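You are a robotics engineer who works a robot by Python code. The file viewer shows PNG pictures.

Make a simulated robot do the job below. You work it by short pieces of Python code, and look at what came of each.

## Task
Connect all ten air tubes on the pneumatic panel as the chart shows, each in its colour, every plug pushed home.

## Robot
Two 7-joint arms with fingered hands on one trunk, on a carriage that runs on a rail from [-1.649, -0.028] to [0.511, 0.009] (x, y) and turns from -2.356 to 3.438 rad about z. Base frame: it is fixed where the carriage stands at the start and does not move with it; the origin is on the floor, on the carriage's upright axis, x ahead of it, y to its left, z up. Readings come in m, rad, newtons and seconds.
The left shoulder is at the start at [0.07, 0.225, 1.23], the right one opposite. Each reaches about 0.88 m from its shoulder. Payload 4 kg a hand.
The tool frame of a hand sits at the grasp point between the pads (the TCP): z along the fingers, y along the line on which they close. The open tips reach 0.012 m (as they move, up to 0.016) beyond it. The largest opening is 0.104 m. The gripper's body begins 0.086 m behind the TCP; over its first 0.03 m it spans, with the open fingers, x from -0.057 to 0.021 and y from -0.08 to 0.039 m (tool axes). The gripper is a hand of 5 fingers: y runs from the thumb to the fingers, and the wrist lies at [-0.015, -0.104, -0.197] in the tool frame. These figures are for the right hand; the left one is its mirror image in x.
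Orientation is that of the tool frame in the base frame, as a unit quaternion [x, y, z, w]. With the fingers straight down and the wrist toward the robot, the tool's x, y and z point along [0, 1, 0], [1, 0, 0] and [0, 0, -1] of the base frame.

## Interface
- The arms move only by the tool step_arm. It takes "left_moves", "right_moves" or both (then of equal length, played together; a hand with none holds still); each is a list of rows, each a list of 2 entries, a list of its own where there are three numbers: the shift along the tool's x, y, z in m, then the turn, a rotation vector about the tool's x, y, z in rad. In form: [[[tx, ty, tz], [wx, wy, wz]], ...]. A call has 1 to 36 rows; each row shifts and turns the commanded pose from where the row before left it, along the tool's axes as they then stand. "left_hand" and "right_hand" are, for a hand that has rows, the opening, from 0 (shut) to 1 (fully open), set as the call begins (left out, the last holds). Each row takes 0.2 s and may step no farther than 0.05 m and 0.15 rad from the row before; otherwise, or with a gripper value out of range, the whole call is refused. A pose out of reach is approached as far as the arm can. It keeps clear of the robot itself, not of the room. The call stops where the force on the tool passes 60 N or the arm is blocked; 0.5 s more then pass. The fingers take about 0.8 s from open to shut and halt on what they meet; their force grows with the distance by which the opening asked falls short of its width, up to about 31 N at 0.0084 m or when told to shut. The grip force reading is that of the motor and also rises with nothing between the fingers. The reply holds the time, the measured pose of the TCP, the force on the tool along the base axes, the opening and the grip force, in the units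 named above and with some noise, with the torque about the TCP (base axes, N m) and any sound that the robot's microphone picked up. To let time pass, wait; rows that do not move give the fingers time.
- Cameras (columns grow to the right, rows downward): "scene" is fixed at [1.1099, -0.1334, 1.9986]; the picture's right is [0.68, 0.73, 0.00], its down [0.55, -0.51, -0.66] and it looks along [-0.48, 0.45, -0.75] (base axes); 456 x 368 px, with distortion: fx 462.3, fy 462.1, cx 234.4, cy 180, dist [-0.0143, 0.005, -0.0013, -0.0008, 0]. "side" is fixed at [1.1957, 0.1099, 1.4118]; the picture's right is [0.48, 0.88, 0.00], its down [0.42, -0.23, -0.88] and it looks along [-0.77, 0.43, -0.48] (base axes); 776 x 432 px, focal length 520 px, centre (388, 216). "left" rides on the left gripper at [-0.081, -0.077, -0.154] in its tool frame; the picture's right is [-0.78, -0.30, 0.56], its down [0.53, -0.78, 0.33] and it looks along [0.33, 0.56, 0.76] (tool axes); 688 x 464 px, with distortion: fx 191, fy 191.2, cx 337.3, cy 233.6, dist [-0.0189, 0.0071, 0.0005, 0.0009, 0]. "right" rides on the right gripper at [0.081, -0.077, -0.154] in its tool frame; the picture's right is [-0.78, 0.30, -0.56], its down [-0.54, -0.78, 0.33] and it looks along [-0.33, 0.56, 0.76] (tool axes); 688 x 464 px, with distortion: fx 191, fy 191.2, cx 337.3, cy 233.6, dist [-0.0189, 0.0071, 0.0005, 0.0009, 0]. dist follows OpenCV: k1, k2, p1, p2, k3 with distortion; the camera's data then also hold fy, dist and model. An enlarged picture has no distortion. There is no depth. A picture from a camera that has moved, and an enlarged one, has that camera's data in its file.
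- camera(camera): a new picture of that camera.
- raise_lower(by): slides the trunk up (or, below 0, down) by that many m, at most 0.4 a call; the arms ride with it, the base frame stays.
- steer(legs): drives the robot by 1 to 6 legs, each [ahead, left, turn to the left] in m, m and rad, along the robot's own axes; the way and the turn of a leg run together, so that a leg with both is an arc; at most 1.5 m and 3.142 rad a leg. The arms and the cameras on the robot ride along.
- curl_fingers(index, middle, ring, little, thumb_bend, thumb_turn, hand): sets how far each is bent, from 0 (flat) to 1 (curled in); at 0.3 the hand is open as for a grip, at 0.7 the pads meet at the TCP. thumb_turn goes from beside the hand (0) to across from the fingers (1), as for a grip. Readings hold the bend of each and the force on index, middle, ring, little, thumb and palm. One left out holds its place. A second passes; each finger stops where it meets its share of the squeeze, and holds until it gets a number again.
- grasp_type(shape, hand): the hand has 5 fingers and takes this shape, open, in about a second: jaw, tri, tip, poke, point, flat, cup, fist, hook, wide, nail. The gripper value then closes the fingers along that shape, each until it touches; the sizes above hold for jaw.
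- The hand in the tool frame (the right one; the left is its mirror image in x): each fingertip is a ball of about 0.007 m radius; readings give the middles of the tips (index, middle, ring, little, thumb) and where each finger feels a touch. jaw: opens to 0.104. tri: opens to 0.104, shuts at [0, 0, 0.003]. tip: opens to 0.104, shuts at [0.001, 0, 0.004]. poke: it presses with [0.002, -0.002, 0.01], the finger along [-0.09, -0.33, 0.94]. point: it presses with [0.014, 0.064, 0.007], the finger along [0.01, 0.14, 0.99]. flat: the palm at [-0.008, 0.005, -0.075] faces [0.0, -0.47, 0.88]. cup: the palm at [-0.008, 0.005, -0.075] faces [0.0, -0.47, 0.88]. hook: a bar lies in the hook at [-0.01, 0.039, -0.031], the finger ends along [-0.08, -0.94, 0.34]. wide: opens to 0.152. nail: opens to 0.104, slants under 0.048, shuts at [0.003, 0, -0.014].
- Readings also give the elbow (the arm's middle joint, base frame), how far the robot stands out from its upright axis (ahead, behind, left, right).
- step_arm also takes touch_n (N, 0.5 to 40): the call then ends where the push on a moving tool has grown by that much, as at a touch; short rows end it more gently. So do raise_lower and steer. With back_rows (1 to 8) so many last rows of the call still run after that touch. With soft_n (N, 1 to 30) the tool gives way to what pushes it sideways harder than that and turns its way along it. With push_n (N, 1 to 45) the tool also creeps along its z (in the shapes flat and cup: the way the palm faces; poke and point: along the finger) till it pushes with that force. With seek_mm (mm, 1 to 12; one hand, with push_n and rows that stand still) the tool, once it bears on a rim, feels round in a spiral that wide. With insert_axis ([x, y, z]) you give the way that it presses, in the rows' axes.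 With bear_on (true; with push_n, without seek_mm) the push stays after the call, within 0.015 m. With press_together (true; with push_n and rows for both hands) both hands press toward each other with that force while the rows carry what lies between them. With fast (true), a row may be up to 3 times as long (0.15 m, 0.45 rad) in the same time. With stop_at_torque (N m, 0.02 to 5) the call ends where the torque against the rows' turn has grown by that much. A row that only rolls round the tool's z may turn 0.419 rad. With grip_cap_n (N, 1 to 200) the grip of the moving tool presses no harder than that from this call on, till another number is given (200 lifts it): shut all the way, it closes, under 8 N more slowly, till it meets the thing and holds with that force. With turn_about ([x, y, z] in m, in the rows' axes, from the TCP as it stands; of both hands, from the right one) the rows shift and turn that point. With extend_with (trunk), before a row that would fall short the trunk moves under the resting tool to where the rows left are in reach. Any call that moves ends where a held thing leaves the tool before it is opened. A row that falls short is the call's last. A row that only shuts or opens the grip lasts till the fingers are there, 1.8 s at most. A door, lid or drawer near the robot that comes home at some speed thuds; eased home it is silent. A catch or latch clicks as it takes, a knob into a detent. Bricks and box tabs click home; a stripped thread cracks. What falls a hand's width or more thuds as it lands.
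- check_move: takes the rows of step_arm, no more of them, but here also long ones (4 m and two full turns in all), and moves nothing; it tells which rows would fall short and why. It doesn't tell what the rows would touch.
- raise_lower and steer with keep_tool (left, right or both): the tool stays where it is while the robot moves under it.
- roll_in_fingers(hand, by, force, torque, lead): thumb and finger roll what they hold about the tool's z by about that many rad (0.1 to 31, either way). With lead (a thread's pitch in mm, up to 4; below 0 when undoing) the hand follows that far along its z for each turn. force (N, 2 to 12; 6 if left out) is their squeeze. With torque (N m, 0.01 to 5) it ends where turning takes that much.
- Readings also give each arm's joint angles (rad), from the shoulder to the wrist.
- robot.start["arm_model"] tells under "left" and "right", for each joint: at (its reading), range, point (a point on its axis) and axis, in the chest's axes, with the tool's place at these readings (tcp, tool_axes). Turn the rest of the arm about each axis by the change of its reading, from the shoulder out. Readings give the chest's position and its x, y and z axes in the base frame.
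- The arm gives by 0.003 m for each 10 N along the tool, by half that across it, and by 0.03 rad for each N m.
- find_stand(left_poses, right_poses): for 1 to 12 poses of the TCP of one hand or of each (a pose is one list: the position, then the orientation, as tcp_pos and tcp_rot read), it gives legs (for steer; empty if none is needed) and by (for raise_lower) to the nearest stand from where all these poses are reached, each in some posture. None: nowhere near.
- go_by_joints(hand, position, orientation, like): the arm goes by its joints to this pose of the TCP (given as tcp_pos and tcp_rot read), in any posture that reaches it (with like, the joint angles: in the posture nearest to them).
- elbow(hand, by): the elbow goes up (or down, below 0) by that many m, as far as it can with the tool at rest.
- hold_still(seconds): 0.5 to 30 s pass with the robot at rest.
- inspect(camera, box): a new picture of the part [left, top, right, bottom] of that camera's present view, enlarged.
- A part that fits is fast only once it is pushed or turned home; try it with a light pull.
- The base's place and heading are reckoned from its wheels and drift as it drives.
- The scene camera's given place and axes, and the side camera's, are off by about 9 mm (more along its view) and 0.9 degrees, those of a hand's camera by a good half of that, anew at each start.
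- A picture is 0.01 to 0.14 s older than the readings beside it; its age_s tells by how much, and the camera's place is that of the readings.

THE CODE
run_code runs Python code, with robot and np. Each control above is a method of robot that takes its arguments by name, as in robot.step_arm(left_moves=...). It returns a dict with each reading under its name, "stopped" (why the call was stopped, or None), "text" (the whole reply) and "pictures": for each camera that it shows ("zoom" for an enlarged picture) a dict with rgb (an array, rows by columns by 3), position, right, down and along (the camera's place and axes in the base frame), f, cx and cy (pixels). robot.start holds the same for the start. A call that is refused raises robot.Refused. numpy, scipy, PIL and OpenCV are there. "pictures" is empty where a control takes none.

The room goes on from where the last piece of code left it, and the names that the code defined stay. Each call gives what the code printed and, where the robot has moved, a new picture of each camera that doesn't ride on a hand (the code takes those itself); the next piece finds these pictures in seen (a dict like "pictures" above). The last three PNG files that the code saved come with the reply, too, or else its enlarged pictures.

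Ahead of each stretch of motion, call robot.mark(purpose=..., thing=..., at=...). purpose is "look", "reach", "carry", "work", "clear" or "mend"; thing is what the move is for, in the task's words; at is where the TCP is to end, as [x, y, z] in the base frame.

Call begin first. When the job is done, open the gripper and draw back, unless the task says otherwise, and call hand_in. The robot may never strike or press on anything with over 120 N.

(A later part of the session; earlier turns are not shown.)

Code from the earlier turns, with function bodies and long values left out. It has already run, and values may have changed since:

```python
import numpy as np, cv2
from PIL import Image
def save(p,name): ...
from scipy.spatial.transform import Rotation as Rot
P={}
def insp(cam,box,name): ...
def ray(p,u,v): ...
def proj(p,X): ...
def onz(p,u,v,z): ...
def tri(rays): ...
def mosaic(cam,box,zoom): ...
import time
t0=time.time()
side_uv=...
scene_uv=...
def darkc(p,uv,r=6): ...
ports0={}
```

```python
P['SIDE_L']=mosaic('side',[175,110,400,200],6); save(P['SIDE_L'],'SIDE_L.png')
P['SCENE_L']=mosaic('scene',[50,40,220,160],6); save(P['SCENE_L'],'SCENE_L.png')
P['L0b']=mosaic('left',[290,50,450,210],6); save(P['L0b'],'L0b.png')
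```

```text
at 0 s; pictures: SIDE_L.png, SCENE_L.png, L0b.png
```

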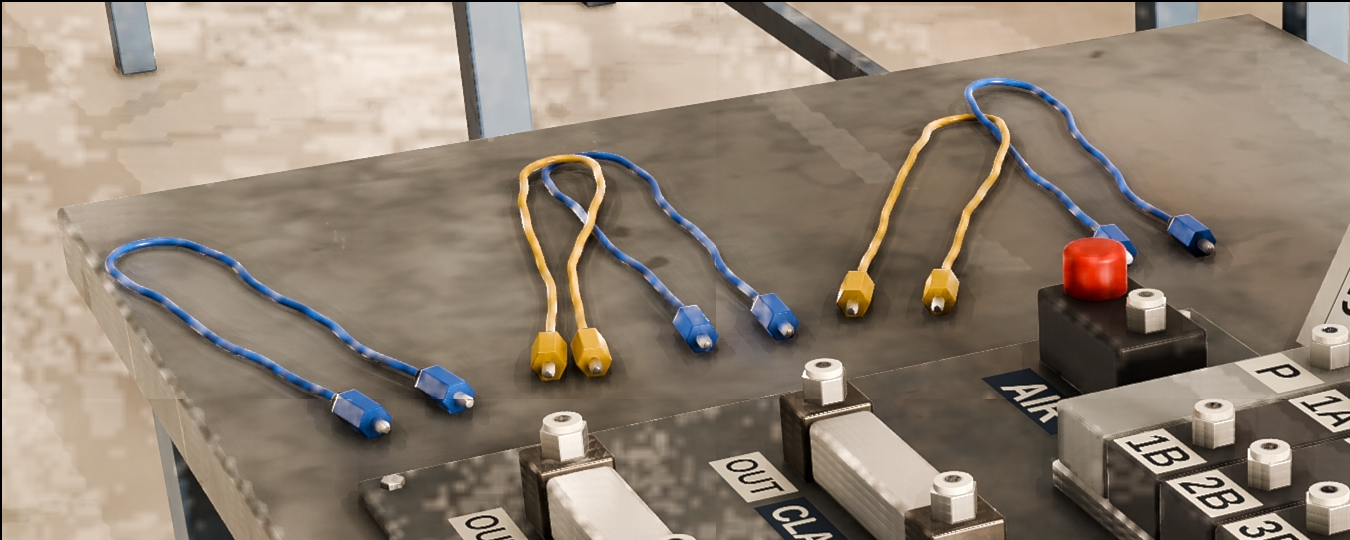

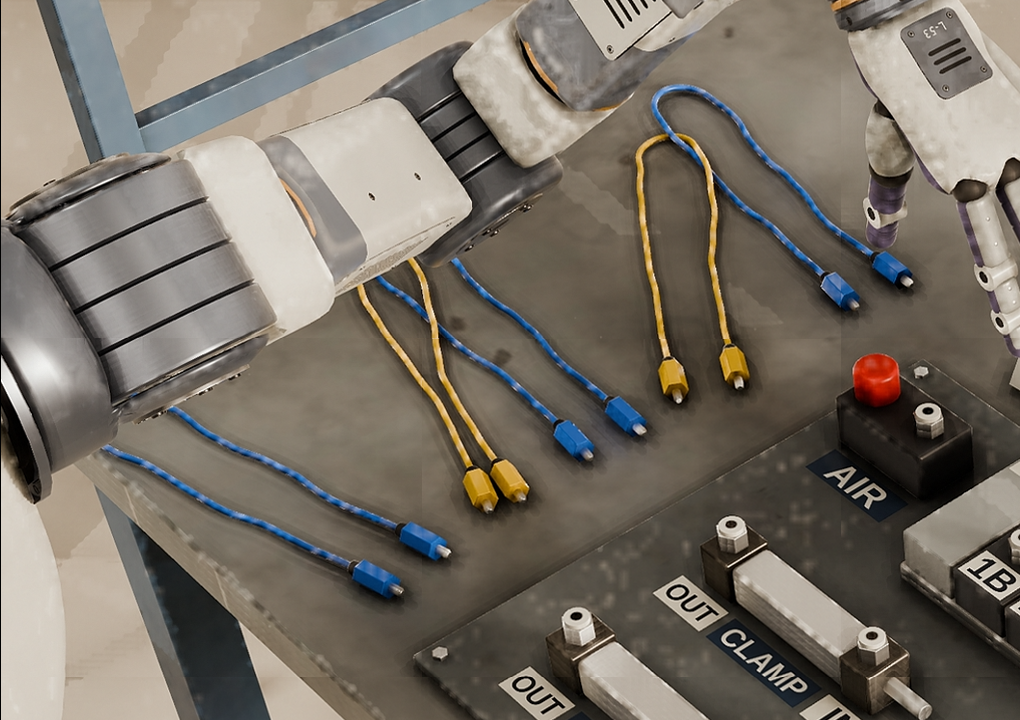

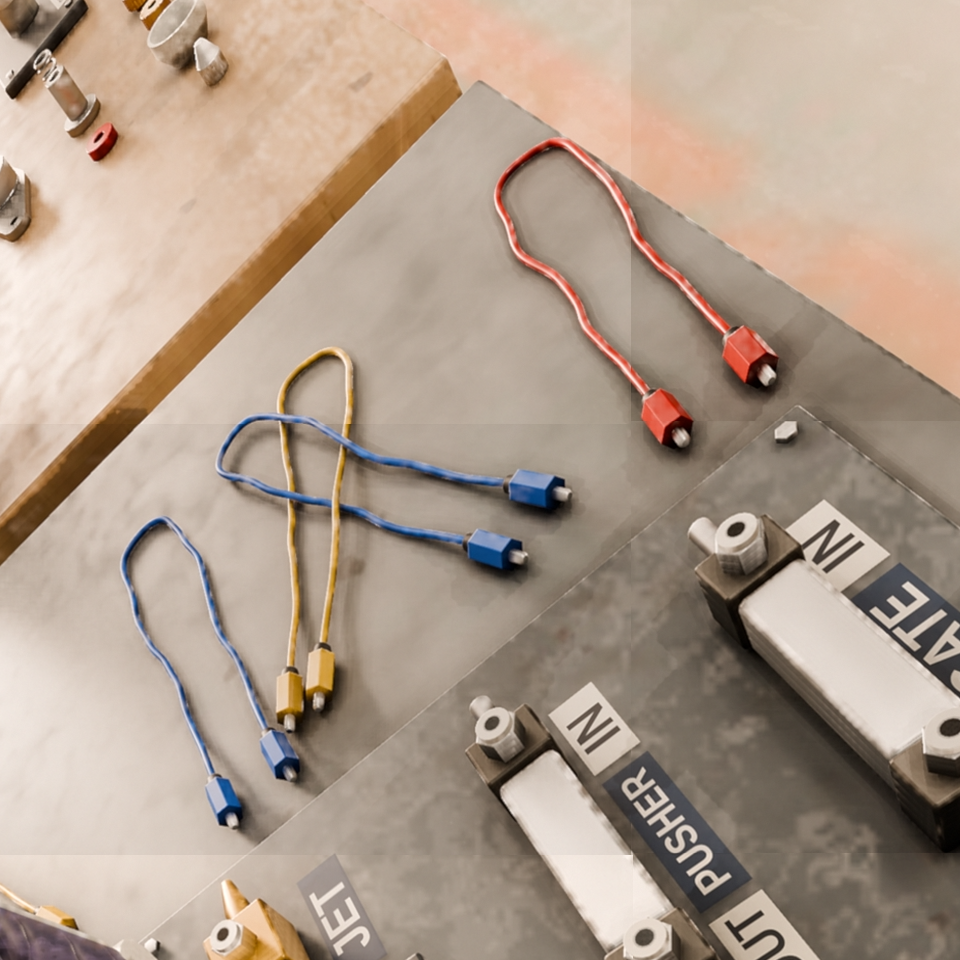

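```python
from scipy.optimize import least_squares
np.set_printoptions(suppress=True,linewidth=160,precision=4)
l0_uv={'GATE_IN':(452,38),'GATE_OUT':(594,165),'PUSHER_IN':(289,163),'PUSHER_OUT':(390,306),'JET':(108,303),'LIFT_IN':(846,398),'LIFT_OUT':(1227,747),'CLAMP_IN':(562,547),'CLAMP_OUT':(802,888),'AIR':(391,1000),'5A':(91,440),'4A':(111,500),'3A':(133,567),'2A':(157,640),'4B':(220,426),'3B':(250,492),'2B':(286,566),'1B':(325,651)}
for k in l0_uv:
    r_={'LIFT_OUT':26,'CLAMP_OUT':18,'LIFT_IN':16,'CLAMP_IN':13,'AIR':14}.get(k,8)
    n=darkc(P['L0'],l0_uv[k],r_); print(k,l0_uv[k],np.round(n,1)); l0_uv[k]=n
def crop(p,c,r,s=3,pts=None):
    u,v=int(c[0]),int(c[1])
    im=cv2.copyMakeBorder(p['rgb'],r,r,r,r,cv2.BORDER_CONSTANT)[v:v+2*r,u:u+2*r]
    im=cv2.resize(im,None,fx=s,fy=s,interpolation=cv2.INTER_CUBIC)
    if pts is not None:
        for q in np.atleast_2d(pts):
            cv2.drawMarker(im,(int((q[0]-u+r+.5)*s),int((q[1]-v+r+.5)*s)),(0,255,0),cv2.MARKER_CROSS,9,1)
    return im
def sheet(ims,n,name):
    while len(ims)%n: ims.append(np.zeros_like(ims[0]))
    Image.fromarray(np.vstack([np.hstack(ims[i:i+n]) for i in range(0,len(ims),n)])).save(name)
sheet([crop(P['SIDE'],side_uv[k],25,3,side_uv[k]) for k in side_uv]+[crop(P['SCENE'],scene_uv[k],25,3,scene_uv[k]) for k in scene_uv]+[crop(P['L0'],l0_uv[k],25,3,l0_uv[k]) for k in l0_uv],10,'chk.png')
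P['HR_side']=mosaic('side',[50,60,230,320],4); save(P['HR_side'],'HRs.png')
P['HL_side']=mosaic('side',[310,0,420,120],6); save(P['HL_side'],'HLs.png')
```

```text
GATE_IN (452, 38) [450.1  32.4]
GATE_OUT (594, 165) [593.8 164.4]
PUSHER_IN (289, 163) [287.6 161.7]
PUSHER_OUT (390, 306) [389.2 304.7]
JET (108, 303) [108.2 302.8]
LIFT_IN (846, 398) [846.3 397. ]
LIFT_OUT (1227, 747) [1227.6  747.2]
CLAMP_IN (562, 547) [561.  546.1]
CLAMP_OUT (802, 888) [803.9 887.8]
AIR (391, 1000) [ 391.5 1002.1]
5A (91, 440) [ 87.6 437.9]
4A (111, 500) [108.  497.5]
3A (133, 567) [130.8 563.9]
2A (157, 640) [156.4 638.5]
4B (220, 426) [216.2 423.6]
3B (250, 492) [247.3 489.4]
2B (286, 566) [282.3 564.3]
1B (325, 651) [322.4 649.7]
at 0 s; pictures: chk.png, HRs.png, HLs.png
```

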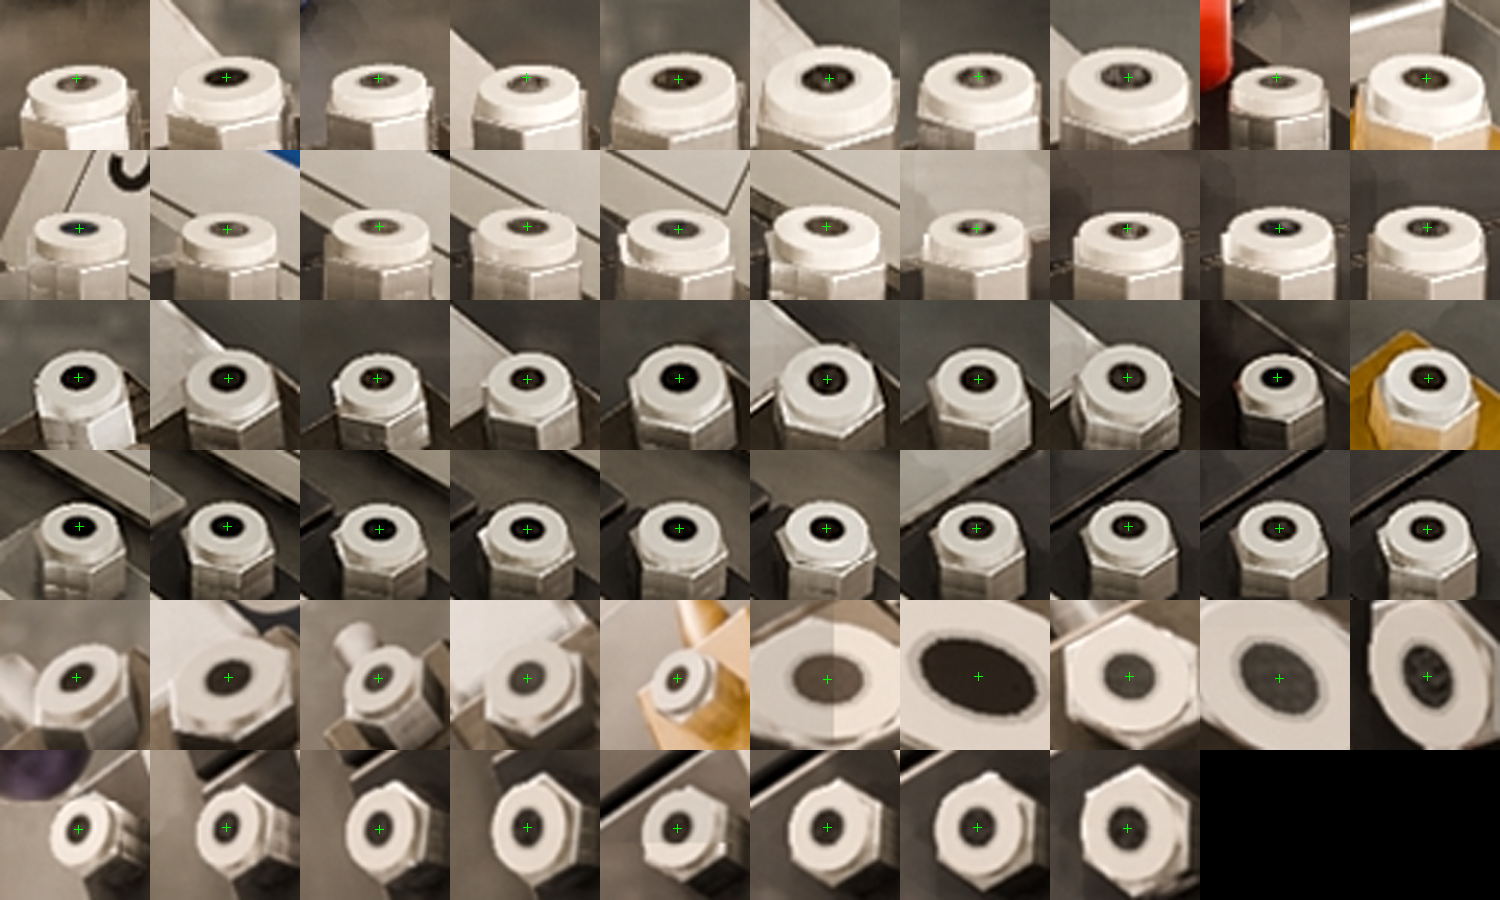

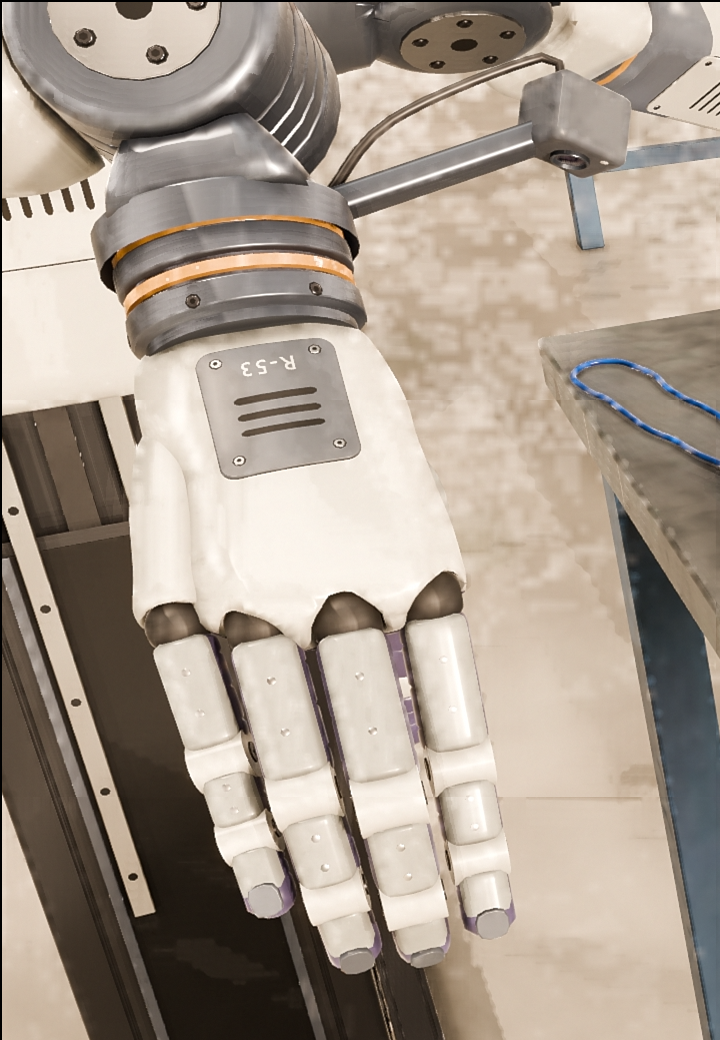

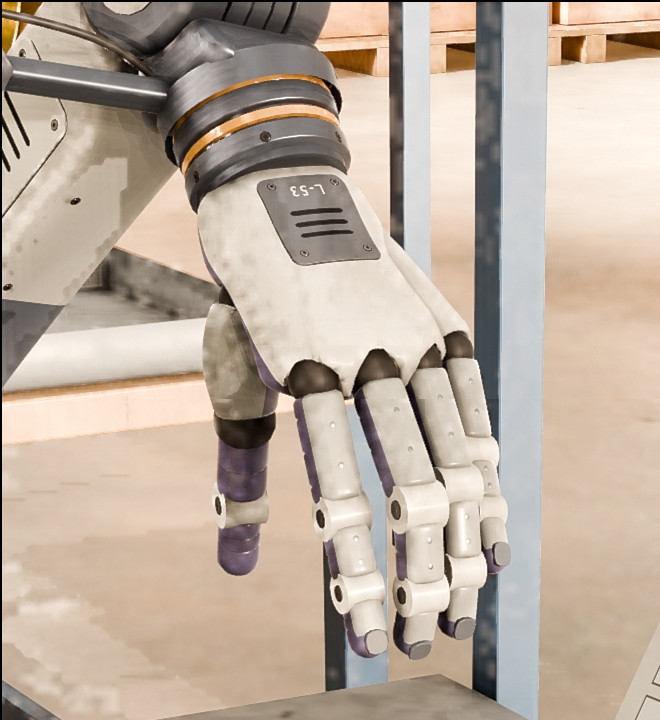

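```python
S0=robot.start
def pose(r,h):
    return np.array(r[h+'_tcp_pos'],float),Rot.from_quat(r[h+'_tcp_rot']).as_matrix()
camof={'SIDE':'side','SIDE_R':'side','SIDE_L':'side','HR_side':'side','HL_side':'side','SCENE':'scene','SCENE_R':'scene','SCENE_L':'scene','L0':'left','L0b':'left','R0':'right'}
OBS=[]
for k in side_uv: OBS+= [('SIDE',k,side_uv[k],0.7),('SCENE',k,scene_uv[k],0.6)]
for k in l0_uv: OBS.append(('L0',k,l0_uv[k],0.8))
for pic,d in {'SIDE':dict(sFL=(51,299),sFR=(505,895),sBR=(1355,607)),'SCENE':dict(sFL=(80,351),sFR=(715,920),sBR=(1209,529),sBL=(561,70)),'L0':dict(sBL=(398,1245)),'L0b':dict(sFR=(786,430),sBR=(151,944)),'R0':dict(sFR=(351,1299))}.items():
    for k,v in d.items(): OBS.append((pic,k,v,1.5))
pl_={'SIDE_R':dict(r1=[(93,380),(125,445)],r2=[(184,355),(222,418)],bA1=[(317,350),(400,390)],bA2=[(367,307),(446,346)],yA1=[(616,238),(635,296)],yA2=[(653,228),(679,283)],bB1=[(628,188),(688,233)],bB2=[(697,167),(755,209)],yB1=[(901,118),(984,141)],yB2=[(925,80),(1006,102)]),
'SCENE_R':dict(r1=[(85,565),(136,626)],r2=[(152,522),(203,580)],bA1=[(257,496),(334,522)],bA2=[(282,440),(359,467)],yA1=[(467,319),(496,379)],yA2=[(493,301),(529,358)],bB1=[(462,257),(522,299)],bB2=[(513,217),(571,261)],yB1=[(671,123),(744,139)],yB2=[(683,71),(756,87)]),
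'R0':dict(r1=[(552,1219),(705,1114)],r2=[(382,1125),(558,1025)],bA1=[(248,948),(328,820)],bA2=[(8,905),(110,772)]),
'L0b':dict(r1=[(770,380),(728,331)],r2=[(684,441),(646,393)],bA1=[(569,494),(505,485)],bA2=[(524,559),(465,541)]),
'SIDE_L':dict(bC1=[(386,428),(333,397)],bC2=[(470,403),(418,375)],yC1=[(548,374),(551,334)],yC2=[(597,370),(583,330)],bD1=[(706,345),(680,308)],bD2=[(789,331),(755,297)],yD1=[(850,311),(861,272)],yD2=[(937,306),(946,270)],bE2=[(1210,248),(1171,220)]),
'SCENE_L':dict(bC1=[(402,592),(350,565)],bC2=[(449,554),(398,528)],yC1=[(490,510),(469,465)],yC2=[(522,499),(493,458)],bD1=[(589,457),(556,420)],bD2=[(643,432),(607,398)],yD1=[(680,400),(667,356)],yD2=[(740,387),(728,343)],bE1=[(857,307),(823,273)],bE2=[(910,283),(873,255)])}
for pic,d in pl_.items():
    for k,(a,b) in d.items():
        if k=='bE1': continue
        OBS+=[(pic,k+'_t',a,4 if pic=='R0' else 2.5),(pic,k+'_b',b,5 if pic=='R0' else 3)]
KNOWN=[]
for h,pic,uvs in [('right','HR_side',{0:(489,912),1:(423,942),2:(355,948),3:(268,893)}),('left','HL_side',{4:(238,556),0:(367,637),1:(413,640),2:(458,620),3:(495,555)})]:
    p_,R_=pose(S0,h)
    for i,uv in uvs.items(): KNOWN.append((pic,p_+R_@np.array(S0[h+'_fingertips'][i]),uv,7))
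def corr(p,c):
    # c: rotvec (cam axes), translation (cam axes)
    Rc=np.stack([p['right'],p['down'],p['along']],1)
    U,_,Vt=np.linalg.svd(Rc);Rc=U@Vt
    Rn=Rc@Rot.from_rotvec(c[:3]).as_matrix()
    q=dict(p);q['position']=p['position']+Rc@c[3:6];q['right'],q['down'],q['along']=Rn.T
    return q
def fproj(p,X):
    X=np.atleast_2d(X)-p['position']; z=X@p['along']
    return np.stack([p['f']*(X@p['right'])/z+p['cx'],p['f']*(X@p['down'])/z+p['cy']],1)
cams=['side','scene','left','right']
names=sorted({o[1] for o in OBS})
X0=[]
for n in names: X0.append(tri([ray(P[o[0]],*o[2]) for o in OBS if o[1]==n])[0])
ni={n:i for i,n in enumerate(names)}
cyl=[k for k in side_uv if '_' in k]; man=['P','1A','2A','3A','4A','5A','1B','2B','3B','4B']
def res(x):
    C={c:x[6*i:6*i+6] for i,c in enumerate(cams)}; X=x[24:].reshape(-1,3)
    Q={k:corr(P[k],C[c]) for k,c in camof.items()}
    r=[]
    for pic,n,uv,s in OBS: r+=list((fproj(Q[pic],X[ni[n]])[0]-uv)/s)
    for pic,Xk,uv,s in KNOWN: r+=list((fproj(Q[pic],Xk)[0]-uv)/s)
    for c in cams:
        k=1 if c in('side','scene') else 0.55
        r+=list(C[c][:3]/(0.009*k))+list(C[c][3:]/(np.array([0.005,0.005,0.008])*k))
    for g,s in((cyl,1e-4),(man,1e-4),(['sFL','sFR','sBR','sBL'],2e-4),([n for n in names if n.endswith('_t')],7e-4)):
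        z=X[[ni[n] for n in g],2]; r+=list((z-z.mean())/s)
    return np.array(r)
sol=least_squares(res,np.r_[np.zeros(24),np.ravel(X0)],x_scale=0.001,loss='soft_l1')
CAL={c:sol.x[6*i:6*i+6] for i,c in enumerate(cams)}; XW={n:sol.x[24:].reshape(-1,3)[i] for n,i in ni.items()}
print(CAL); print('rms',np.sqrt(np.mean(sol.fun**2)))
for n in names: print(n,XW[n])
print(sol.fun[2*len(OBS):2*len(OBS)+2*len(KNOWN)])
cov=np.linalg.inv(sol.jac.T@sol.jac); print(np.sqrt(np.diag(cov))[:30])
```

```text
{'side': array([ 0.0098,  0.001 , -0.0041, -0.0031, -0.0028,  0.0011]), 'scene': array([-0.0011, -0.0066, -0.0039,  0.0005, -0.008 ,  0.0021]), 'left': array([-0.0049,  0.0016,  0.0045, -0.0013, -0.0001,  0.0016]), 'right': array([ 0.0027, -0.0025, -0.0016, -0.0001, -0.0005, -0.0052])}
rms 0.34726121337521254
1A [0.1994 0.7076 0.9213]
1B [0.2009 0.6284 0.9213]
2A [0.2436 0.7085 0.9213]
2B [0.245  0.6292 0.9213]
3A [0.2879 0.7093 0.9213]
3B [0.2893 0.63   0.9213]
4A [0.332  0.7102 0.9213]
4B [0.3332 0.6309 0.9213]
5A [0.3763 0.7109 0.9213]
AIR [0.0748 0.662  0.9178]
CLAMP_IN [0.1968 0.5189 0.9125]
CLAMP_OUT [0.0704 0.5165 0.9125]
GATE_IN [0.4699 0.4136 0.9125]
GATE_OUT [0.3435 0.4113 0.9125]
JET [0.4673 0.6696 0.9114]
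LIFT_IN [0.1989 0.4086 0.9125]
LIFT_OUT [0.0724 0.4062 0.9125]
P [0.1553 0.7069 0.9213]
PUSHER_IN [0.4682 0.524  0.9125]
PUSHER_OUT [0.3413 0.5216 0.9125]
bA1_b [0.6402 0.4558 0.8654]
bA1_t [0.6029 0.4385 0.8657]
bA2_b [0.6258 0.4867 0.8659]
bA2_t [0.5884 0.4706 0.8655]
bB1_b [0.6094 0.6243 0.8646]
bB1_t [0.5698 0.6209 0.8656]
bB2_b [0.6105 0.6612 0.8658]
bB2_t [0.5703 0.6604 0.8655]
bC1_b [-0.0954  0.3526  0.8682]
bC1_t [-0.0577  0.3649  0.8655]
bC2_b [-0.1054  0.3923  0.8667]
bC2_t [-0.0666  0.4039  0.8656]
bD1_b [-0.1219  0.5194  0.8683]
bD1_t [-0.0815  0.5167  0.8655]
bD2_b [-0.1169  0.5545  0.869 ]
bD2_t [-0.0785  0.5556  0.8655]
bE2_b [-0.1197  0.7739  0.8673]
bE2_t [-0.0811  0.775   0.8655]
r1_b [0.6174 0.3451 0.8665]
r1_t [0.5756 0.3497 0.8656]
r2_b [0.621  0.3854 0.8664]
r2_t [0.5792 0.3897 0.8658]
sBL [-0.0031  0.7184  0.8699]
sBR [0.5349 0.7287 0.8699]
sFL [0.0035 0.3518 0.8699]
sFR [0.5411 0.3617 0.8699]
yA1_b [0.6341 0.5768 0.8639]
yA1_t [0.5989 0.5928 0.8657]
yA2_b [0.6371 0.598  0.865 ]
yA2_t [0.6004 0.6117 0.8656]
yB1_b [0.6177 0.7951 0.8645]
yB1_t [0.5842 0.7737 0.8655]
yB2_b [0.5988 0.8284 0.866 ]
yB2_t [0.5638 0.8085 0.8656]
yC1_b [-0.1271  0.4586  0.865 ]
yC1_t [-0.0824  0.4436  0.8655]
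yC2_b [-0.1203  0.4718  0.8669]
yC2_t [-0.0773  0.4641  0.8655]
yD1_b [-0.1279  0.611   0.8667]
yD1_t [-0.0878  0.5899  0.8656]
yD2_b [-0.1127  0.6484  0.866 ]
yD2_t [-0.0729  0.6269  0.8656]
[-0.4916  0.4354  0.0258 -0.5617  0.2011 -0.688   0.8005  0.6453  0.3674 -0.2232  0.2058 -0.0452 -0.1004 -0.6064 -0.2169 -0.3513 -0.3166  0.1909]
[0.0012 0.0022 0.0015 0.0023 0.0013 0.0025 0.002  0.0019 0.002  0.0028 0.003  0.0038 0.0022 0.0021 0.0022 0.0013 0.0025 0.0014 0.0048 0.0053 0.0043 0.002
 0.002  0.0029 0.0025 0.0018 0.0015 0.0024 0.0016 0.0015]
at 0 s; pictures: none, as the robot has not moved
```

```python
AM=S0['arm_model']
def rotm(ax,a):
    K=np.array([[0,-ax[2],ax[1]],[ax[2],0,-ax[0]],[-ax[1],ax[0],0]]); return np.eye(3)+np.sin(a)*K+(1-np.cos(a))*K@K
ARM={}
for h in AM:
    m=AM[h]; ax=np.array(m['axis']); ax/=np.linalg.norm(ax,axis=1)[:,None]
    R0_=np.array(m['tool_axes']).T; U,_,Vt=np.linalg.svd(R0_)
    ARM[h]=dict(at=np.array(m['at']),rng=np.array(m['range']),pt=np.array(m['point']),ax=ax,tcp=np.array(m['tcp']),R=U@Vt)
def fk(h,q):
    m=ARM[h];R=np.eye(3);t=np.zeros(3);pts=[];axs=[]
    for i in range(7):
        pts.append(R@m['pt'][i]+t);axs.append(R@m['ax'][i])
        Ri=rotm(m['ax'][i],q[i]-m['at'][i]);ti=m['pt'][i]-Ri@m['pt'][i]
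        t=R@ti+t;R=R@Ri
    return R@m['tcp']+t,R@m['R'],np.array(pts),np.array(axs)
def Rz(a): return rotm([0,0,1],a)
def ik(h,st,p,R,q0,it=60,center=0.05):
    # st=(x,y,z,heading) of the chest
    Rc=Rz(st[3]);p=Rc.T@(p-np.array(st[:3]));R=Rc.T@R
    q=np.array(q0,float);rng=ARM[h]['rng'];mid=rng.mean(1);hw=(rng[:,1]-rng[:,0])/2
    for k in range(it):
        pc,Rc_,pts,axs=fk(h,q)
        e=np.r_[p-pc,0.3*Rot.from_matrix(R@Rc_.T).as_rotvec()]
        J=np.vstack([np.cross(axs,pc-pts).T,0.3*axs.T])
        Ji=J.T@np.linalg.inv(J@J.T+1e-4*np.eye(6))
        u=(q-mid)/hw
        dq=Ji@e+(np.eye(7)-Ji@J)@(-center*u**3*4/hw*(k<it-8))
        dq*=min(1,0.4/np.abs(dq).max())
        q=np.clip(q+dq,rng[:,0],rng[:,1])
    pc,Rc_,pts,axs=fk(h,q)
    err=np.linalg.norm(np.r_[p-pc,0.3*Rot.from_matrix(R@Rc_.T).as_rotvec()])
    return q,err,np.minimum(q-rng[:,0],rng[:,1]-q).min(),(Rz(st[3])@pts.T).T+np.array(st[:3])
ALPHA=np.radians(40)
SX={'right':1,'left':-1}   # sign of the index side along tool x
def R_pick(h,psi,tau=np.pi/2-ALPHA):
    a=np.array([np.cos(psi),np.sin(psi),0]);d=np.array([0,0,-1.])
    z=np.sin(tau)*a+np.cos(tau)*d; x=SX[h]*(-np.cos(tau)*a+np.sin(tau)*d)
    return np.stack([x,np.cross(z,x),z],1)
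def R_ins(h,phi,al=ALPHA):
    # phi: horizontal direction in which the fingers point
    return R_pick(h,phi,-al)*1 if False else _Rins(h,phi,al)
def _Rins(h,phi,al):
    b=np.array([np.cos(phi),np.sin(phi),0]);d=np.array([0,0,-1.])
    z=np.sin(al)*b+np.cos(al)*d; x=SX[h]*(np.cos(al)*b-np.sin(al)*d)
    return np.stack([x,np.cross(z,x),z],1)
rs=np.random.RandomState(0)
def best_ik(h,st,p,R,n=6):
    out=[]
    rng=ARM[h]['rng']
    for i in range(n):
        q0=rng[:,0]+(rng[:,1]-rng[:,0])*(0.2+0.6*rs.rand(7))
        q,e,m,pts=ik(h,st,p,R,q0)
        if e<0.002: out.append((m,q,pts))
    out.sort(key=lambda t:-t[0]); return out
PL={}
for k in pl_['SCENE_R'].keys()|pl_['SCENE_L'].keys():
    if k=='bE1':
        Q=corr(P['SCENE_L'],CAL['scene']); t_=onz(Q,857,307,0.8655); b_=onz(Q,823,273,0.8655)
    else: t_,b_=XW[k+'_t'],XW[k+'_b']
    a=t_-b_; PL[k]=((t_+b_)/2,np.arctan2(a[1],a[0]))
for k in sorted(PL): print(k,PL[k][0],np.degrees(PL[k][1]).round(0))
t0=time.time()
for h,st in [('left',(0.5,0.009,1.23,0.9)),('left',(0.5,0.009,1.4,0.9)),('right',(0.28,0.005,1.35,1.57))]:
    print(h,st)
    for k in ['r1','bA1','yA1','bB1','yB2']:
        o=best_ik(h,st,PL[k][0],R_pick(h,PL[k][1]))
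        print(k,len(o),*( (round(o[0][0],2),o[0][1].round(2),'elbow',o[0][2][3].round(2)) if o else ()))
    for k,ph in [('5A',0),('5A',1),('P',0),('P',1),('GATE_IN',0),('GATE_IN',1),('JET',0.5)]:
        if h=='right': ph=np.pi-ph
        o=best_ik(h,st,XW[k]+[0,0,0.012],R_ins(h,ph))
        print(k,ph,len(o),*( (round(o[0][0],2),o[0][1].round(2),'elbow',o[0][2][3].round(2)) if o else ()))
print(time.time()-t0)
```

```text
bA1 [0.6216 0.4471 0.8656] -155.0
bA2 [0.6071 0.4787 0.8657] -157.0
bB1 [0.5896 0.6226 0.8651] -175.0
bB2 [0.5904 0.6608 0.8657] -179.0
bC1 [-0.0765  0.3588  0.8669] 18.0
bC2 [-0.086   0.3981  0.8661] 17.0
bD1 [-0.1017  0.518   0.8669] -4.0
bD2 [-0.0977  0.555   0.8673] 2.0
bE1 [-0.1074  0.736   0.8655] -8.0
bE2 [-0.1004  0.7745  0.8664] 2.0
r1 [0.5965 0.3474 0.8661] 174.0
r2 [0.6001 0.3875 0.8661] 174.0
yA1 [0.6165 0.5848 0.8648] 156.0
yA2 [0.6187 0.6049 0.8653] 160.0
yB1 [0.6009 0.7844 0.865 ] -147.0
yB2 [0.5813 0.8184 0.8658] -150.0
yC1 [-0.1047  0.4511  0.8652] -18.0
yC2 [-0.0988  0.468   0.8662] -10.0
yD1 [-0.1079  0.6004  0.8661] -28.0
yD2 [-0.0928  0.6377  0.8658] -28.0
left (0.5, 0.009, 1.23, 0.9)
r1 2 0.05 [-0.14 -0.33 -0.61  1.87  1.65  1.95 -2.86] elbow [0.44 0.11 0.91]
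bA1 1 0.1 [ 1.54  0.12 -2.27  1.42 -1.45  1.9  -1.07] elbow [0.56 0.49 1.21]
yA1 3 0.37 [ 0.25 -0.01 -0.36  1.71 -0.93 -1.64  0.07] elbow [0.44 0.28 0.91]
bB1 4 0.22 [ 0.49 -0.13 -0.09  1.33 -1.14 -1.79  0.3 ] elbow [0.51 0.31 0.94]
yB2 0
5A 0 5 0.75 [ 0.52  1.76 -1.19  1.76  1.02  0.02  1.55] elbow [0.09 0.4  1.27]
5A 1 3 0.43 [ 0.03  0.23  0.5   2.08 -0.23 -1.4   1.42] elbow [0.31 0.28 0.9 ]
P 0 5 0.7 [ 0.21  1.86 -1.38  1.28  0.81  0.76  1.89] elbow [0.1  0.4  1.31]
P 1 4 0.61 [ 1.23  0.22  1.88  1.9  -0.27 -1.24 -0.49] elbow [0.49 0.5  1.11]
GATE_IN 0 0
GATE_IN 1 0
JET 0.5 5 0.37 [-0.18  0.49  0.32  2.15  0.18 -1.22  1.42] elbow [0.22 0.28 0.94]
left (0.5, 0.009, 1.4, 0.9)
r1 4 0.17 [-0.08 -0.2  -0.59  1.38 -1.18 -1.83  0.81] elbow [0.42 0.15 1.07]
bA1 2 0.16 [ 1.05  0.01 -2.12  0.85 -1.86  1.85 -1.27] elbow [0.56 0.42 1.22]
yA1 4 0.5 [ 0.28  0.1  -0.57  1.2  -0.81 -1.45  0.6 ] elbow [0.42 0.3  1.08]
bB1 6 0.43 [ 1.05  0.15 -2.09  0.69 -2.25  1.57 -1.73] elbow [0.52 0.45 1.22]
yB2 0
5A 0 6 1.13 [-0.01  1.33 -0.76  1.39  1.08  0.14  1.24] elbow [0.12 0.42 1.31]
5A 1 5 0.71 [-0.17  0.31  0.29  1.69 -0.35 -0.97  1.88] elbow [0.26 0.24 1.08]
P 0 5 0.77 [ 0.27  1.39 -1.55  0.81  0.9   0.85  1.78] elbow [0.12 0.43 1.32]
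P 1 3 0.68 [-0.23  0.28  0.92  1.53  0.26 -0.7   1.07] elbow [0.24 0.22 1.08]
GATE_IN 0 5 0.34 [-0.82 -0.01  0.32  2.14  0.75 -0.53  0.3 ] elbow [0.22 0.02 1.15]
GATE_IN 1 3 0.38 [-0.61  0.29 -0.43  2.13 -0.95 -1.44  2.55] elbow [0.19 0.12 1.12]
JET 0.5 5 0.53 [-0.17  0.12  0.4   1.74  0.07 -0.72  1.09] elbow [0.3  0.2  1.07]
right (0.28, 0.005, 1.35, 1.57)
r1 4 0.54 [ 0.8   1.06 -1.55  1.27 -0.85  1.47 -0.35] elbow [0.79 0.2  1.22]
bA1 0
yA1 0
bB1 0
yB2 0
5A 3.141592653589793 5 0.89 [ 1.02  0.49 -1.42  1.    1.65 -0.34  0.43] elbow [0.65 0.34 1.19]
5A 2.141592653589793 5 0.5 [ 0.54  0.1  -0.63  1.26 -0.36 -1.08  1.96] elbow [0.53 0.26 1.07]
P 3.141592653589793 3 0.4 [ 1.   -0.   -1.33  0.72  0.96 -0.39  1.01] elbow [0.48 0.36 1.17]
P 2.141592653589793 3 0.05 [ 0.94 -0.35 -1.27  0.54 -0.13 -1.11  2.5 ] elbow [0.37 0.33 1.17]
GATE_IN 3.141592653589793 5 0.48 [ 0.34  1.22 -1.16  2.03  0.12 -0.25  1.78] elbow [0.82 0.13 1.23]
GATE_IN 2.141592653589793 3 0.3 [ 0.17  0.86 -1.15  2.21 -0.45 -1.45  2.57] elbow [0.75 0.12 1.12]
JET 2.641592653589793 6 0.98 [ 0.5   0.58 -0.74  1.44  0.35 -0.65  1.46] elbow [0.68 0.23 1.1 ]
6.098423004150391
at 0 s; pictures: none, as the robot has not moved
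```

```python
robot.mark(purpose='reach',thing='air tube plugs (pinch shape)',at=[0.6131,0.1212,1.0785])
r=robot.grasp_type(shape='tip',hand='right')
print(r['text'])
P['HR2']=mosaic('side',[50,130,230,320],4); save(P['HR2'],'HRs.png')
P['HR2c']=mosaic('right',[250,150,560,400],3); save(P['HR2c'],'HRc.png')
P['HR2s']=mosaic('scene',[110,200,230,320],6); save(P['HR2s'],'HRsc.png')
```

```text
t: 0.9
left_tcp_pos: [0.1923, 0.5963, 1.1126]
left_tcp_rot: [0.707, 0.707, 0.0, 0.0]
left_wrist_force: [0.0, -0.4, 0.0]
left_wrist_torque: [-0.03, -0.01, 0.0]
left_opening: 0.1037
left_finger_force: 0.1
left_shape: jaw
left_bend: [0.3, 0.3, 0.3, 0.3, 0.3, 0.97]
left_finger forces: [0.0, 0.0, 0.1, 0.1, 0.0, 0.0]
left_fingertips: [[-0.0062, 0.058, 0.0031], [0.0103, 0.0592, 0.0047], [0.0273, 0.0601, 0.0003], [0.043, 0.0577, -0.0187], [0.0001, -0.0588, 0.0022]]
left_joint angles: [-0.887, 0.792, 1.726, 1.986, 1.62, -1.749, -0.361]
left_elbow: [-0.106, 0.483, 1.0905]
right_tcp_pos: [0.613, 0.1212, 1.0785]
right_tcp_rot: [0.707, 0.707, 0.0, 0.0]
right_wrist_force: [-0.2, 0.3, 0.7]
right_wrist_torque: [0.01, 0.01, -0.01]
right_opening: 0.1032
right_finger_force: 0.0
right_shape: tip
right_bend: [0.31, 0.9, 0.92, 0.92, 0.3, 0.97]
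right_finger forces: [0.0, 0.0, 0.0, 0.0, 0.1, 0.1]
right_fingertips: [[0.0006, 0.0583, 0.0037], [-0.009, -0.003, -0.0433], [-0.0248, -0.0084, -0.0494], [-0.0371, -0.0091, -0.0553], [-0.0003, -0.0594, 0.0024]]
right_joint angles: [1.688, -0.021, -1.588, 1.292, -2.08, 1.426, -1.787]
right_elbow: [0.406, -0.1978, 1.2676]
trunk travel left (down, up): [-0.725, 0.215]
robot x, y, heading: [0.0003, -0.0014, -0.0]
stands out: [0.733, 1.871, 0.658, 0.281]
chest position: [-0.0008, 0.0006, 1.2294]
chest axes: [[1.0, 0.0, 0.0], [0.0, 1.0, 0.0], [0.0, 0.0, 1.0]]
at 1 s; pictures: scene, side, HRs.png, HRc.png, HRsc.png
```

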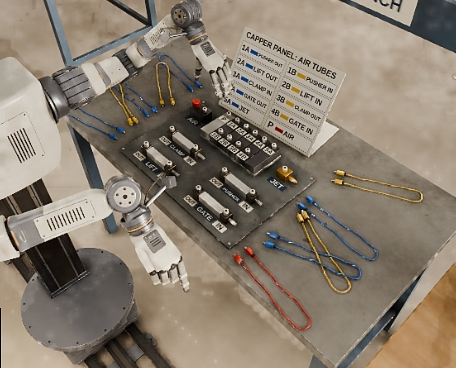

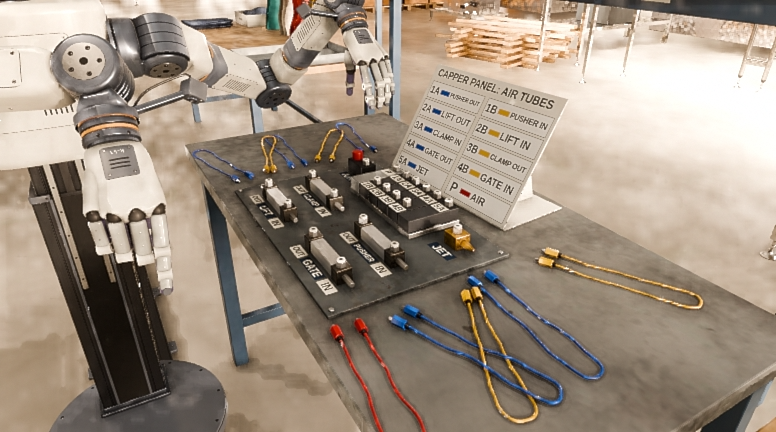

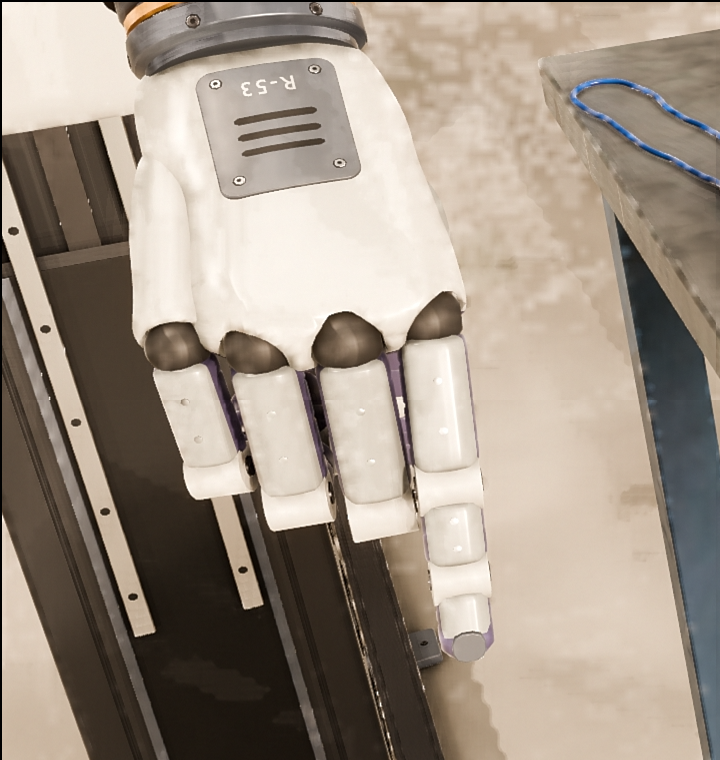

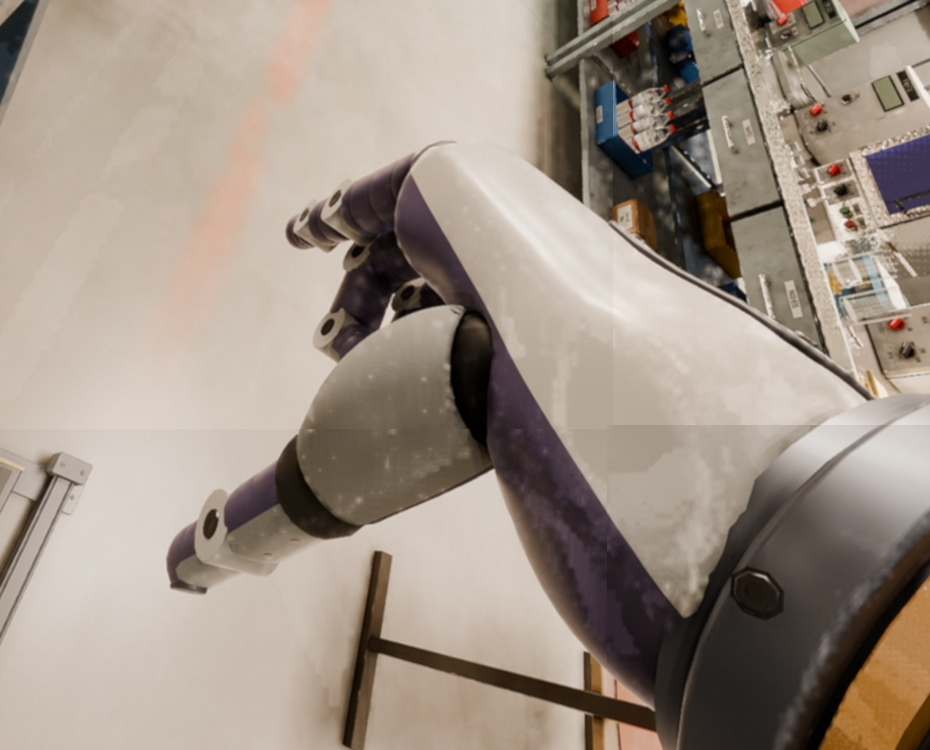

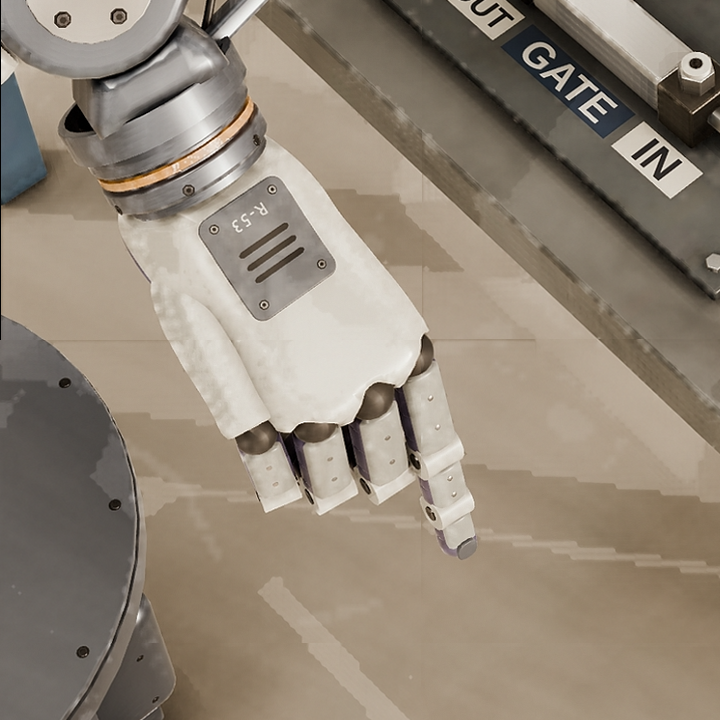

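```python
def C(name,cam): return corr(P[name],CAL[cam])
p_,R_=pose(r,'right')
a=C('HR2','side');b=C('HR2s','scene');c=C('HR2c','right')
for n,u1,u2 in [('idx tip',(467,634),(461,545)),('idx DIP',(460,580),(449,510)),('idx PIP',(449,487),(436,459)),('mid PIP',(383,522),(385,482)),('ring PIP',(298,512),(332,493)),('little PIP',(217,482),(280,492)),('little MCP',(172,345),(258,437))]:
    X,e=tri([ray(a,*u1),ray(b,*u2)]); print(n,R_.T@(X-p_),np.round(e,4))
# middle DIP side face, assume x=-0.002
for n,uv,x0 in [('mid DIP',(328,327),-0.001),('mid PIP',(358,251),-0.003),('ring DIP',(407,293),-0.017),('thumb IP',(211,522),0.008),('idx PIP',(336,198),0.012),('idx DIP',(303,214),0.01)]:
    o,d=ray(c,*uv);o=R_.T@(o-p_);d=R_.T@d; print(n,o+d*(x0-o[0])/d[0])
```

```text
idx tip [-0.      0.0611 -0.0004] [0.0008 0.0008]
idx DIP [ 0.0019  0.053  -0.0127] [0.0005 0.0005]
idx PIP [ 0.0045  0.0457 -0.0374] [0.0008 0.0008]
mid PIP [-0.0124  0.0352 -0.0261] [0. 0.]
ring PIP [-0.0313  0.0292 -0.0321] [0.0006 0.0006]
little PIP [-0.0477  0.0223 -0.043 ] [0.001 0.001]
little MCP [-0.0495  0.0215 -0.0838] [0.0002 0.0002]
mid DIP [-0.001   0.0044 -0.0315]
mid PIP [-0.003   0.0343 -0.0335]
ring DIP [-0.017   0.0226 -0.0444]
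thumb IP [ 0.008  -0.0554 -0.0176]
idx PIP [ 0.012   0.0453 -0.0355]
idx DIP [ 0.01    0.0515 -0.0128]
at 1 s; pictures: none, as the robot has not moved
```

```python
TAU=np.radians(41)
DN=np.array([0,0,-1.])
def R_pick(h,psi,tau=None):
    tau=TAU if tau is None else tau
    a=np.array([np.cos(psi),np.sin(psi),0])
    z=np.sin(tau)*a+np.cos(tau)*DN; x=SX[h]*(np.cos(tau)*a-np.sin(tau)*DN)
    return np.stack([x,np.cross(z,x),z],1)
def R_ins(h,phi,tau=None):
    tau=TAU if tau is None else tau
    b=np.array([np.cos(phi),np.sin(phi),0])
    z=np.cos(tau)*b+np.sin(tau)*DN; x=SX[h]*(-np.sin(tau)*b+np.cos(tau)*DN)
    return np.stack([x,np.cross(z,x),z],1)
def rail_y(x): return -0.028+(x+1.649)*0.037/2.16
for st in [(0.3,0.005,1.23,1.57),(0.4,0.007,1.15,1.9),(0.3,0.005,1.2,2.0),(0.5,0.009,1.15,2.1)]:
    h='right';print(st)
    for k in ['r1','bA1','yA1','bB2','yB1','yB2']:
        o=best_ik(h,st,PL[k][0],R_pick(h,PL[k][1]))
        print('  ',k,len(o),*( (round(o[0][0],2),o[0][1].round(2),'elbow',o[0][2][3].round(2)) if o else ()))
    for k in ['5A','P','GATE_IN','JET']:
      for ph in (30,75,120):
        o=best_ik(h,st,XW[k]+[0,0,0.012],R_ins(h,np.radians(ph)))
        print('  ',k,ph,len(o),*( (round(o[0][0],2),o[0][1].round(2),'elbow',o[0][2][3].round(2)) if o else ()))
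```

```text
(0.3, 0.005, 1.23, 1.57)
   r1 3 0.31 [-0.84  0.81  0.39  2.19  1.39 -0.62  0.25] elbow [ 0.78 -0.08  1.06]
   bA1 1 0.5 [ 0.03  0.62  0.25  1.61  1.49 -1.51 -0.3 ] elbow [0.73 0.1  0.96]
   yA1 6 0.78 [ 0.29  1.07 -0.61  1.73  0.8  -0.49  1.27] elbow [0.82 0.14 1.07]
   bB2 4 1.13 [ 0.65  0.76 -0.61  1.16  1.62 -0.82  0.03] elbow [0.75 0.24 1.04]
   yB1 0
   yB2 0
   5A 30 2 0.48 [ 0.83  0.08 -0.88  1.32 -0.23 -1.33  0.02] elbow [0.54 0.33 1.01]
   5A 75 5 0.96 [ 1.16  0.56 -1.44  1.52  0.55 -0.6  -0.27] elbow [0.69 0.35 1.11]
   5A 120 5 0.91 [ 1.34  0.53 -1.65  1.06 -0.61  0.74  0.69] elbow [0.68 0.37 1.16]
   P 30 0
   P 75 3 0.34 [ 1.02 -0.06 -1.18  1.11  0.28 -0.8  -0.35] elbow [0.49 0.37 1.06]
   P 120 5 0.42 [ 1.15  0.02 -1.2   0.82 -1.35  0.75  1.11] elbow [0.51 0.39 1.1 ]
   GATE_IN 30 3 0.1 [-0.15  0.16 -0.62  2.41 -0.7  -1.46 -0.38] elbow [0.57 0.04 0.89]
   GATE_IN 75 6 0.0 [ 0.59  1.21 -1.32  2.51 -0.1  -0.85  0.12] elbow [0.84 0.16 1.12]
   GATE_IN 120 5 0.31 [-0.12  0.79 -0.06  2.21  1.56 -1.14 -1.96] elbow [0.76 0.06 0.99]
   JET 30 3 0.65 [ 1.08  0.51 -1.4   1.63  0.12 -1.36  0.41] elbow [0.67 0.35 1.09]
   JET 75 5 0.81 [ 0.54  0.54 -0.56  1.71  0.68 -0.85 -1.02] elbow [0.69 0.24 0.98]
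   JET 120 4 0.82 [ 1.37  0.77 -1.75  1.23 -0.47  0.77  0.54] elbow [0.75 0.33 1.17]
(0.4, 0.007, 1.15, 1.9)
   r1 0
   bA1 6 0.42 [-0.56  0.7   0.7   2.1   1.64 -1.27  0.03] elbow [0.85 0.1  0.93]
   yA1 5 0.33 [-0.28  0.58  0.44  2.19  0.66 -1.1   1.04] elbow [0.79 0.15 0.88]
   bB2 6 0.79 [ 0.09  0.75  0.23  1.72  1.17 -1.1   0.46] elbow [0.8  0.26 0.91]
   yB1 0
   yB2 0
   5A 30 3 0.42 [ 0.73  0.04 -0.46  1.55 -0.49 -1.59 -0.23] elbow [0.52 0.37 0.91]
   5A 75 6 0.69 [ 0.59  0.34 -0.33  1.82  0.32 -1.24 -0.83] elbow [0.63 0.36 0.89]
   5A 120 5 0.99 [ 0.92  0.83 -0.81  1.52  1.67 -0.9  -1.72] elbow [0.75 0.41 1.02]
   P 30 3 0.09 [ 1.38 -0.32 -1.39  0.52  0.25 -1.42  0.44] elbow [0.37 0.4  1.09]
   P 75 5 0.6 [ 1.27  0.2  -1.34  1.3   0.39 -1.03 -0.01] elbow [0.53 0.47 1.06]
   P 120 6 0.68 [ 1.08  0.28 -0.89  1.19 -1.87  0.86  1.64] elbow [0.57 0.45 1.  ]
   GATE_IN 30 0
   GATE_IN 75 0
   GATE_IN 120 0
   JET 30 4 0.45 [ 1.66  0.71 -1.95  1.89  0.55 -1.56  0.86] elbow [0.7  0.47 1.17]
   JET 75 4 0.46 [ 0.37  0.57 -0.2   2.05  0.49 -1.21 -0.81] elbow [0.72 0.32 0.89]
   JET 120 6 0.81 [ 0.6   1.02 -0.51  1.7  -1.38  0.95  1.32] elbow [0.82 0.35 1.01]
(0.3, 0.005, 1.2, 2.0)
   r1 4 0.27 [2.39 1.13 1.94 2.24 1.64 1.35 0.63] elbow [0.72 0.38 1.29]
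   bA1 6 0.64 [ 0.23  1.92 -1.43  1.77  0.54  0.8   1.47] elbow [0.78 0.28 1.3 ]
   yA1 5 0.56 [-0.51  0.5   0.79  1.95  1.01 -0.94  0.62] elbow [0.69 0.12 0.94]
   bB2 6 0.83 [-0.11  0.7   0.62  1.49  1.35 -1.18  0.06] elbow [0.69 0.25 0.95]
   yB1 0
   yB2 0
   5A 30 6 0.55 [ 0.43  0.21 -0.15  1.8  -0.45 -1.45 -0.37] elbow [0.47 0.33 0.91]
   5A 75 5 0.58 [ 0.25  0.71 -0.12  1.93  0.54 -1.01 -0.81] elbow [0.64 0.33 0.95]
   5A 120 6 0.97 [ 0.58  1.15 -0.62  1.55 -1.13  0.83  1.07] elbow [0.71 0.38 1.08]
   P 30 5 0.39 [ 1.3   0.25 -1.52  1.24  0.32 -1.62  0.63] elbow [0.4  0.48 1.11]
   P 75 4 0.86 [ 0.84  0.51 -0.91  1.65  0.23 -1.08 -0.24] elbow [0.51 0.44 1.01]
   P 120 5 1.05 [ 0.95  0.72 -0.97  1.46  1.5  -0.7  -1.56] elbow [0.58 0.45 1.05]
   GATE_IN 30 0
   GATE_IN 75 0
   GATE_IN 120 6 0.11 [-0.69  0.38  0.85  2.41  1.68 -1.41 -2.06] elbow [0.68 0.05 0.95]
   JET 30 6 0.48 [ 0.21  0.15  0.14  2.04 -0.38 -1.37 -0.61] elbow [0.49 0.27 0.88]
   JET 75 6 0.46 [-0.2   1.1   0.07  2.05  0.68 -0.7  -0.61] elbow [0.76 0.28 1.05]
   JET 120 6 0.89 [ 0.62  1.49 -0.97  1.62 -0.55  0.71  0.6 ] elbow [0.77 0.33 1.17]
(0.5, 0.009, 1.15, 2.1)
   r1 0
   bA1 6 0.2 [-0.59  0.42  0.79  2.31  1.43 -1.33  0.18] elbow [0.87 0.12 0.89]
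   yA1 6 0.16 [-0.4   0.49  0.45  2.35  0.42 -1.16  1.26] elbow [0.85 0.18 0.87]
   bB2 6 0.59 [-0.24  0.93  0.29  1.92  1.07 -0.85  0.85] elbow [0.91 0.3  0.95]
   yB1 5 0.81 [ 0.84  1.01 -0.68  0.85  2.03 -1.14 -0.35] elbow [0.82 0.46 1.03]
   yB2 4 0.61 [ 1.02  0.92 -0.87  0.65  2.09 -1.11 -0.38] elbow [0.79 0.48 1.05]
   5A 30 4 0.36 [ 0.75  0.03 -0.39  1.48 -0.61 -1.65 -0.17] elbow [0.54 0.4  0.91]
   5A 75 3 0.68 [ 0.58  0.37 -0.33  1.84  0.17 -1.3  -0.67] elbow [0.66 0.41 0.89]
   5A 120 6 0.88 [ 0.66  0.71 -0.38  1.63  1.3  -1.06 -1.53] elbow [0.76 0.44 0.95]
   P 30 0
   P 75 2 0.54 [ 1.14  0.14 -1.05  1.16  0.19 -1.12 -0.13] elbow [0.53 0.47 1.02]
   P 120 5 0.83 [ 1.31  0.42 -1.32  1.15  1.43 -0.58 -1.25] elbow [0.61 0.51 1.07]
   GATE_IN 30 3 0.12 [ 2.02  0.08 -2.25  2.39  1.31 -1.83  1.94] elbow [0.51 0.46 1.29]
   GATE_IN 75 0
   GATE_IN 120 0
   JET 30 3 0.36 [ 1.85  0.63 -2.2   1.86 -2.4   1.58 -2.05] elbow [0.68 0.52 1.22]
   JET 75 4 0.4 [ 0.3   0.38 -0.06  2.11  0.24 -1.36 -0.84] elbow [0.71 0.34 0.85]
   JET 120 6 0.66 [ 0.31  0.8  -0.04  1.85  1.38 -1.14 -1.6 ] elbow [0.82 0.39 0.93]
at 1 s; pictures: none, as the robot has not moved
```

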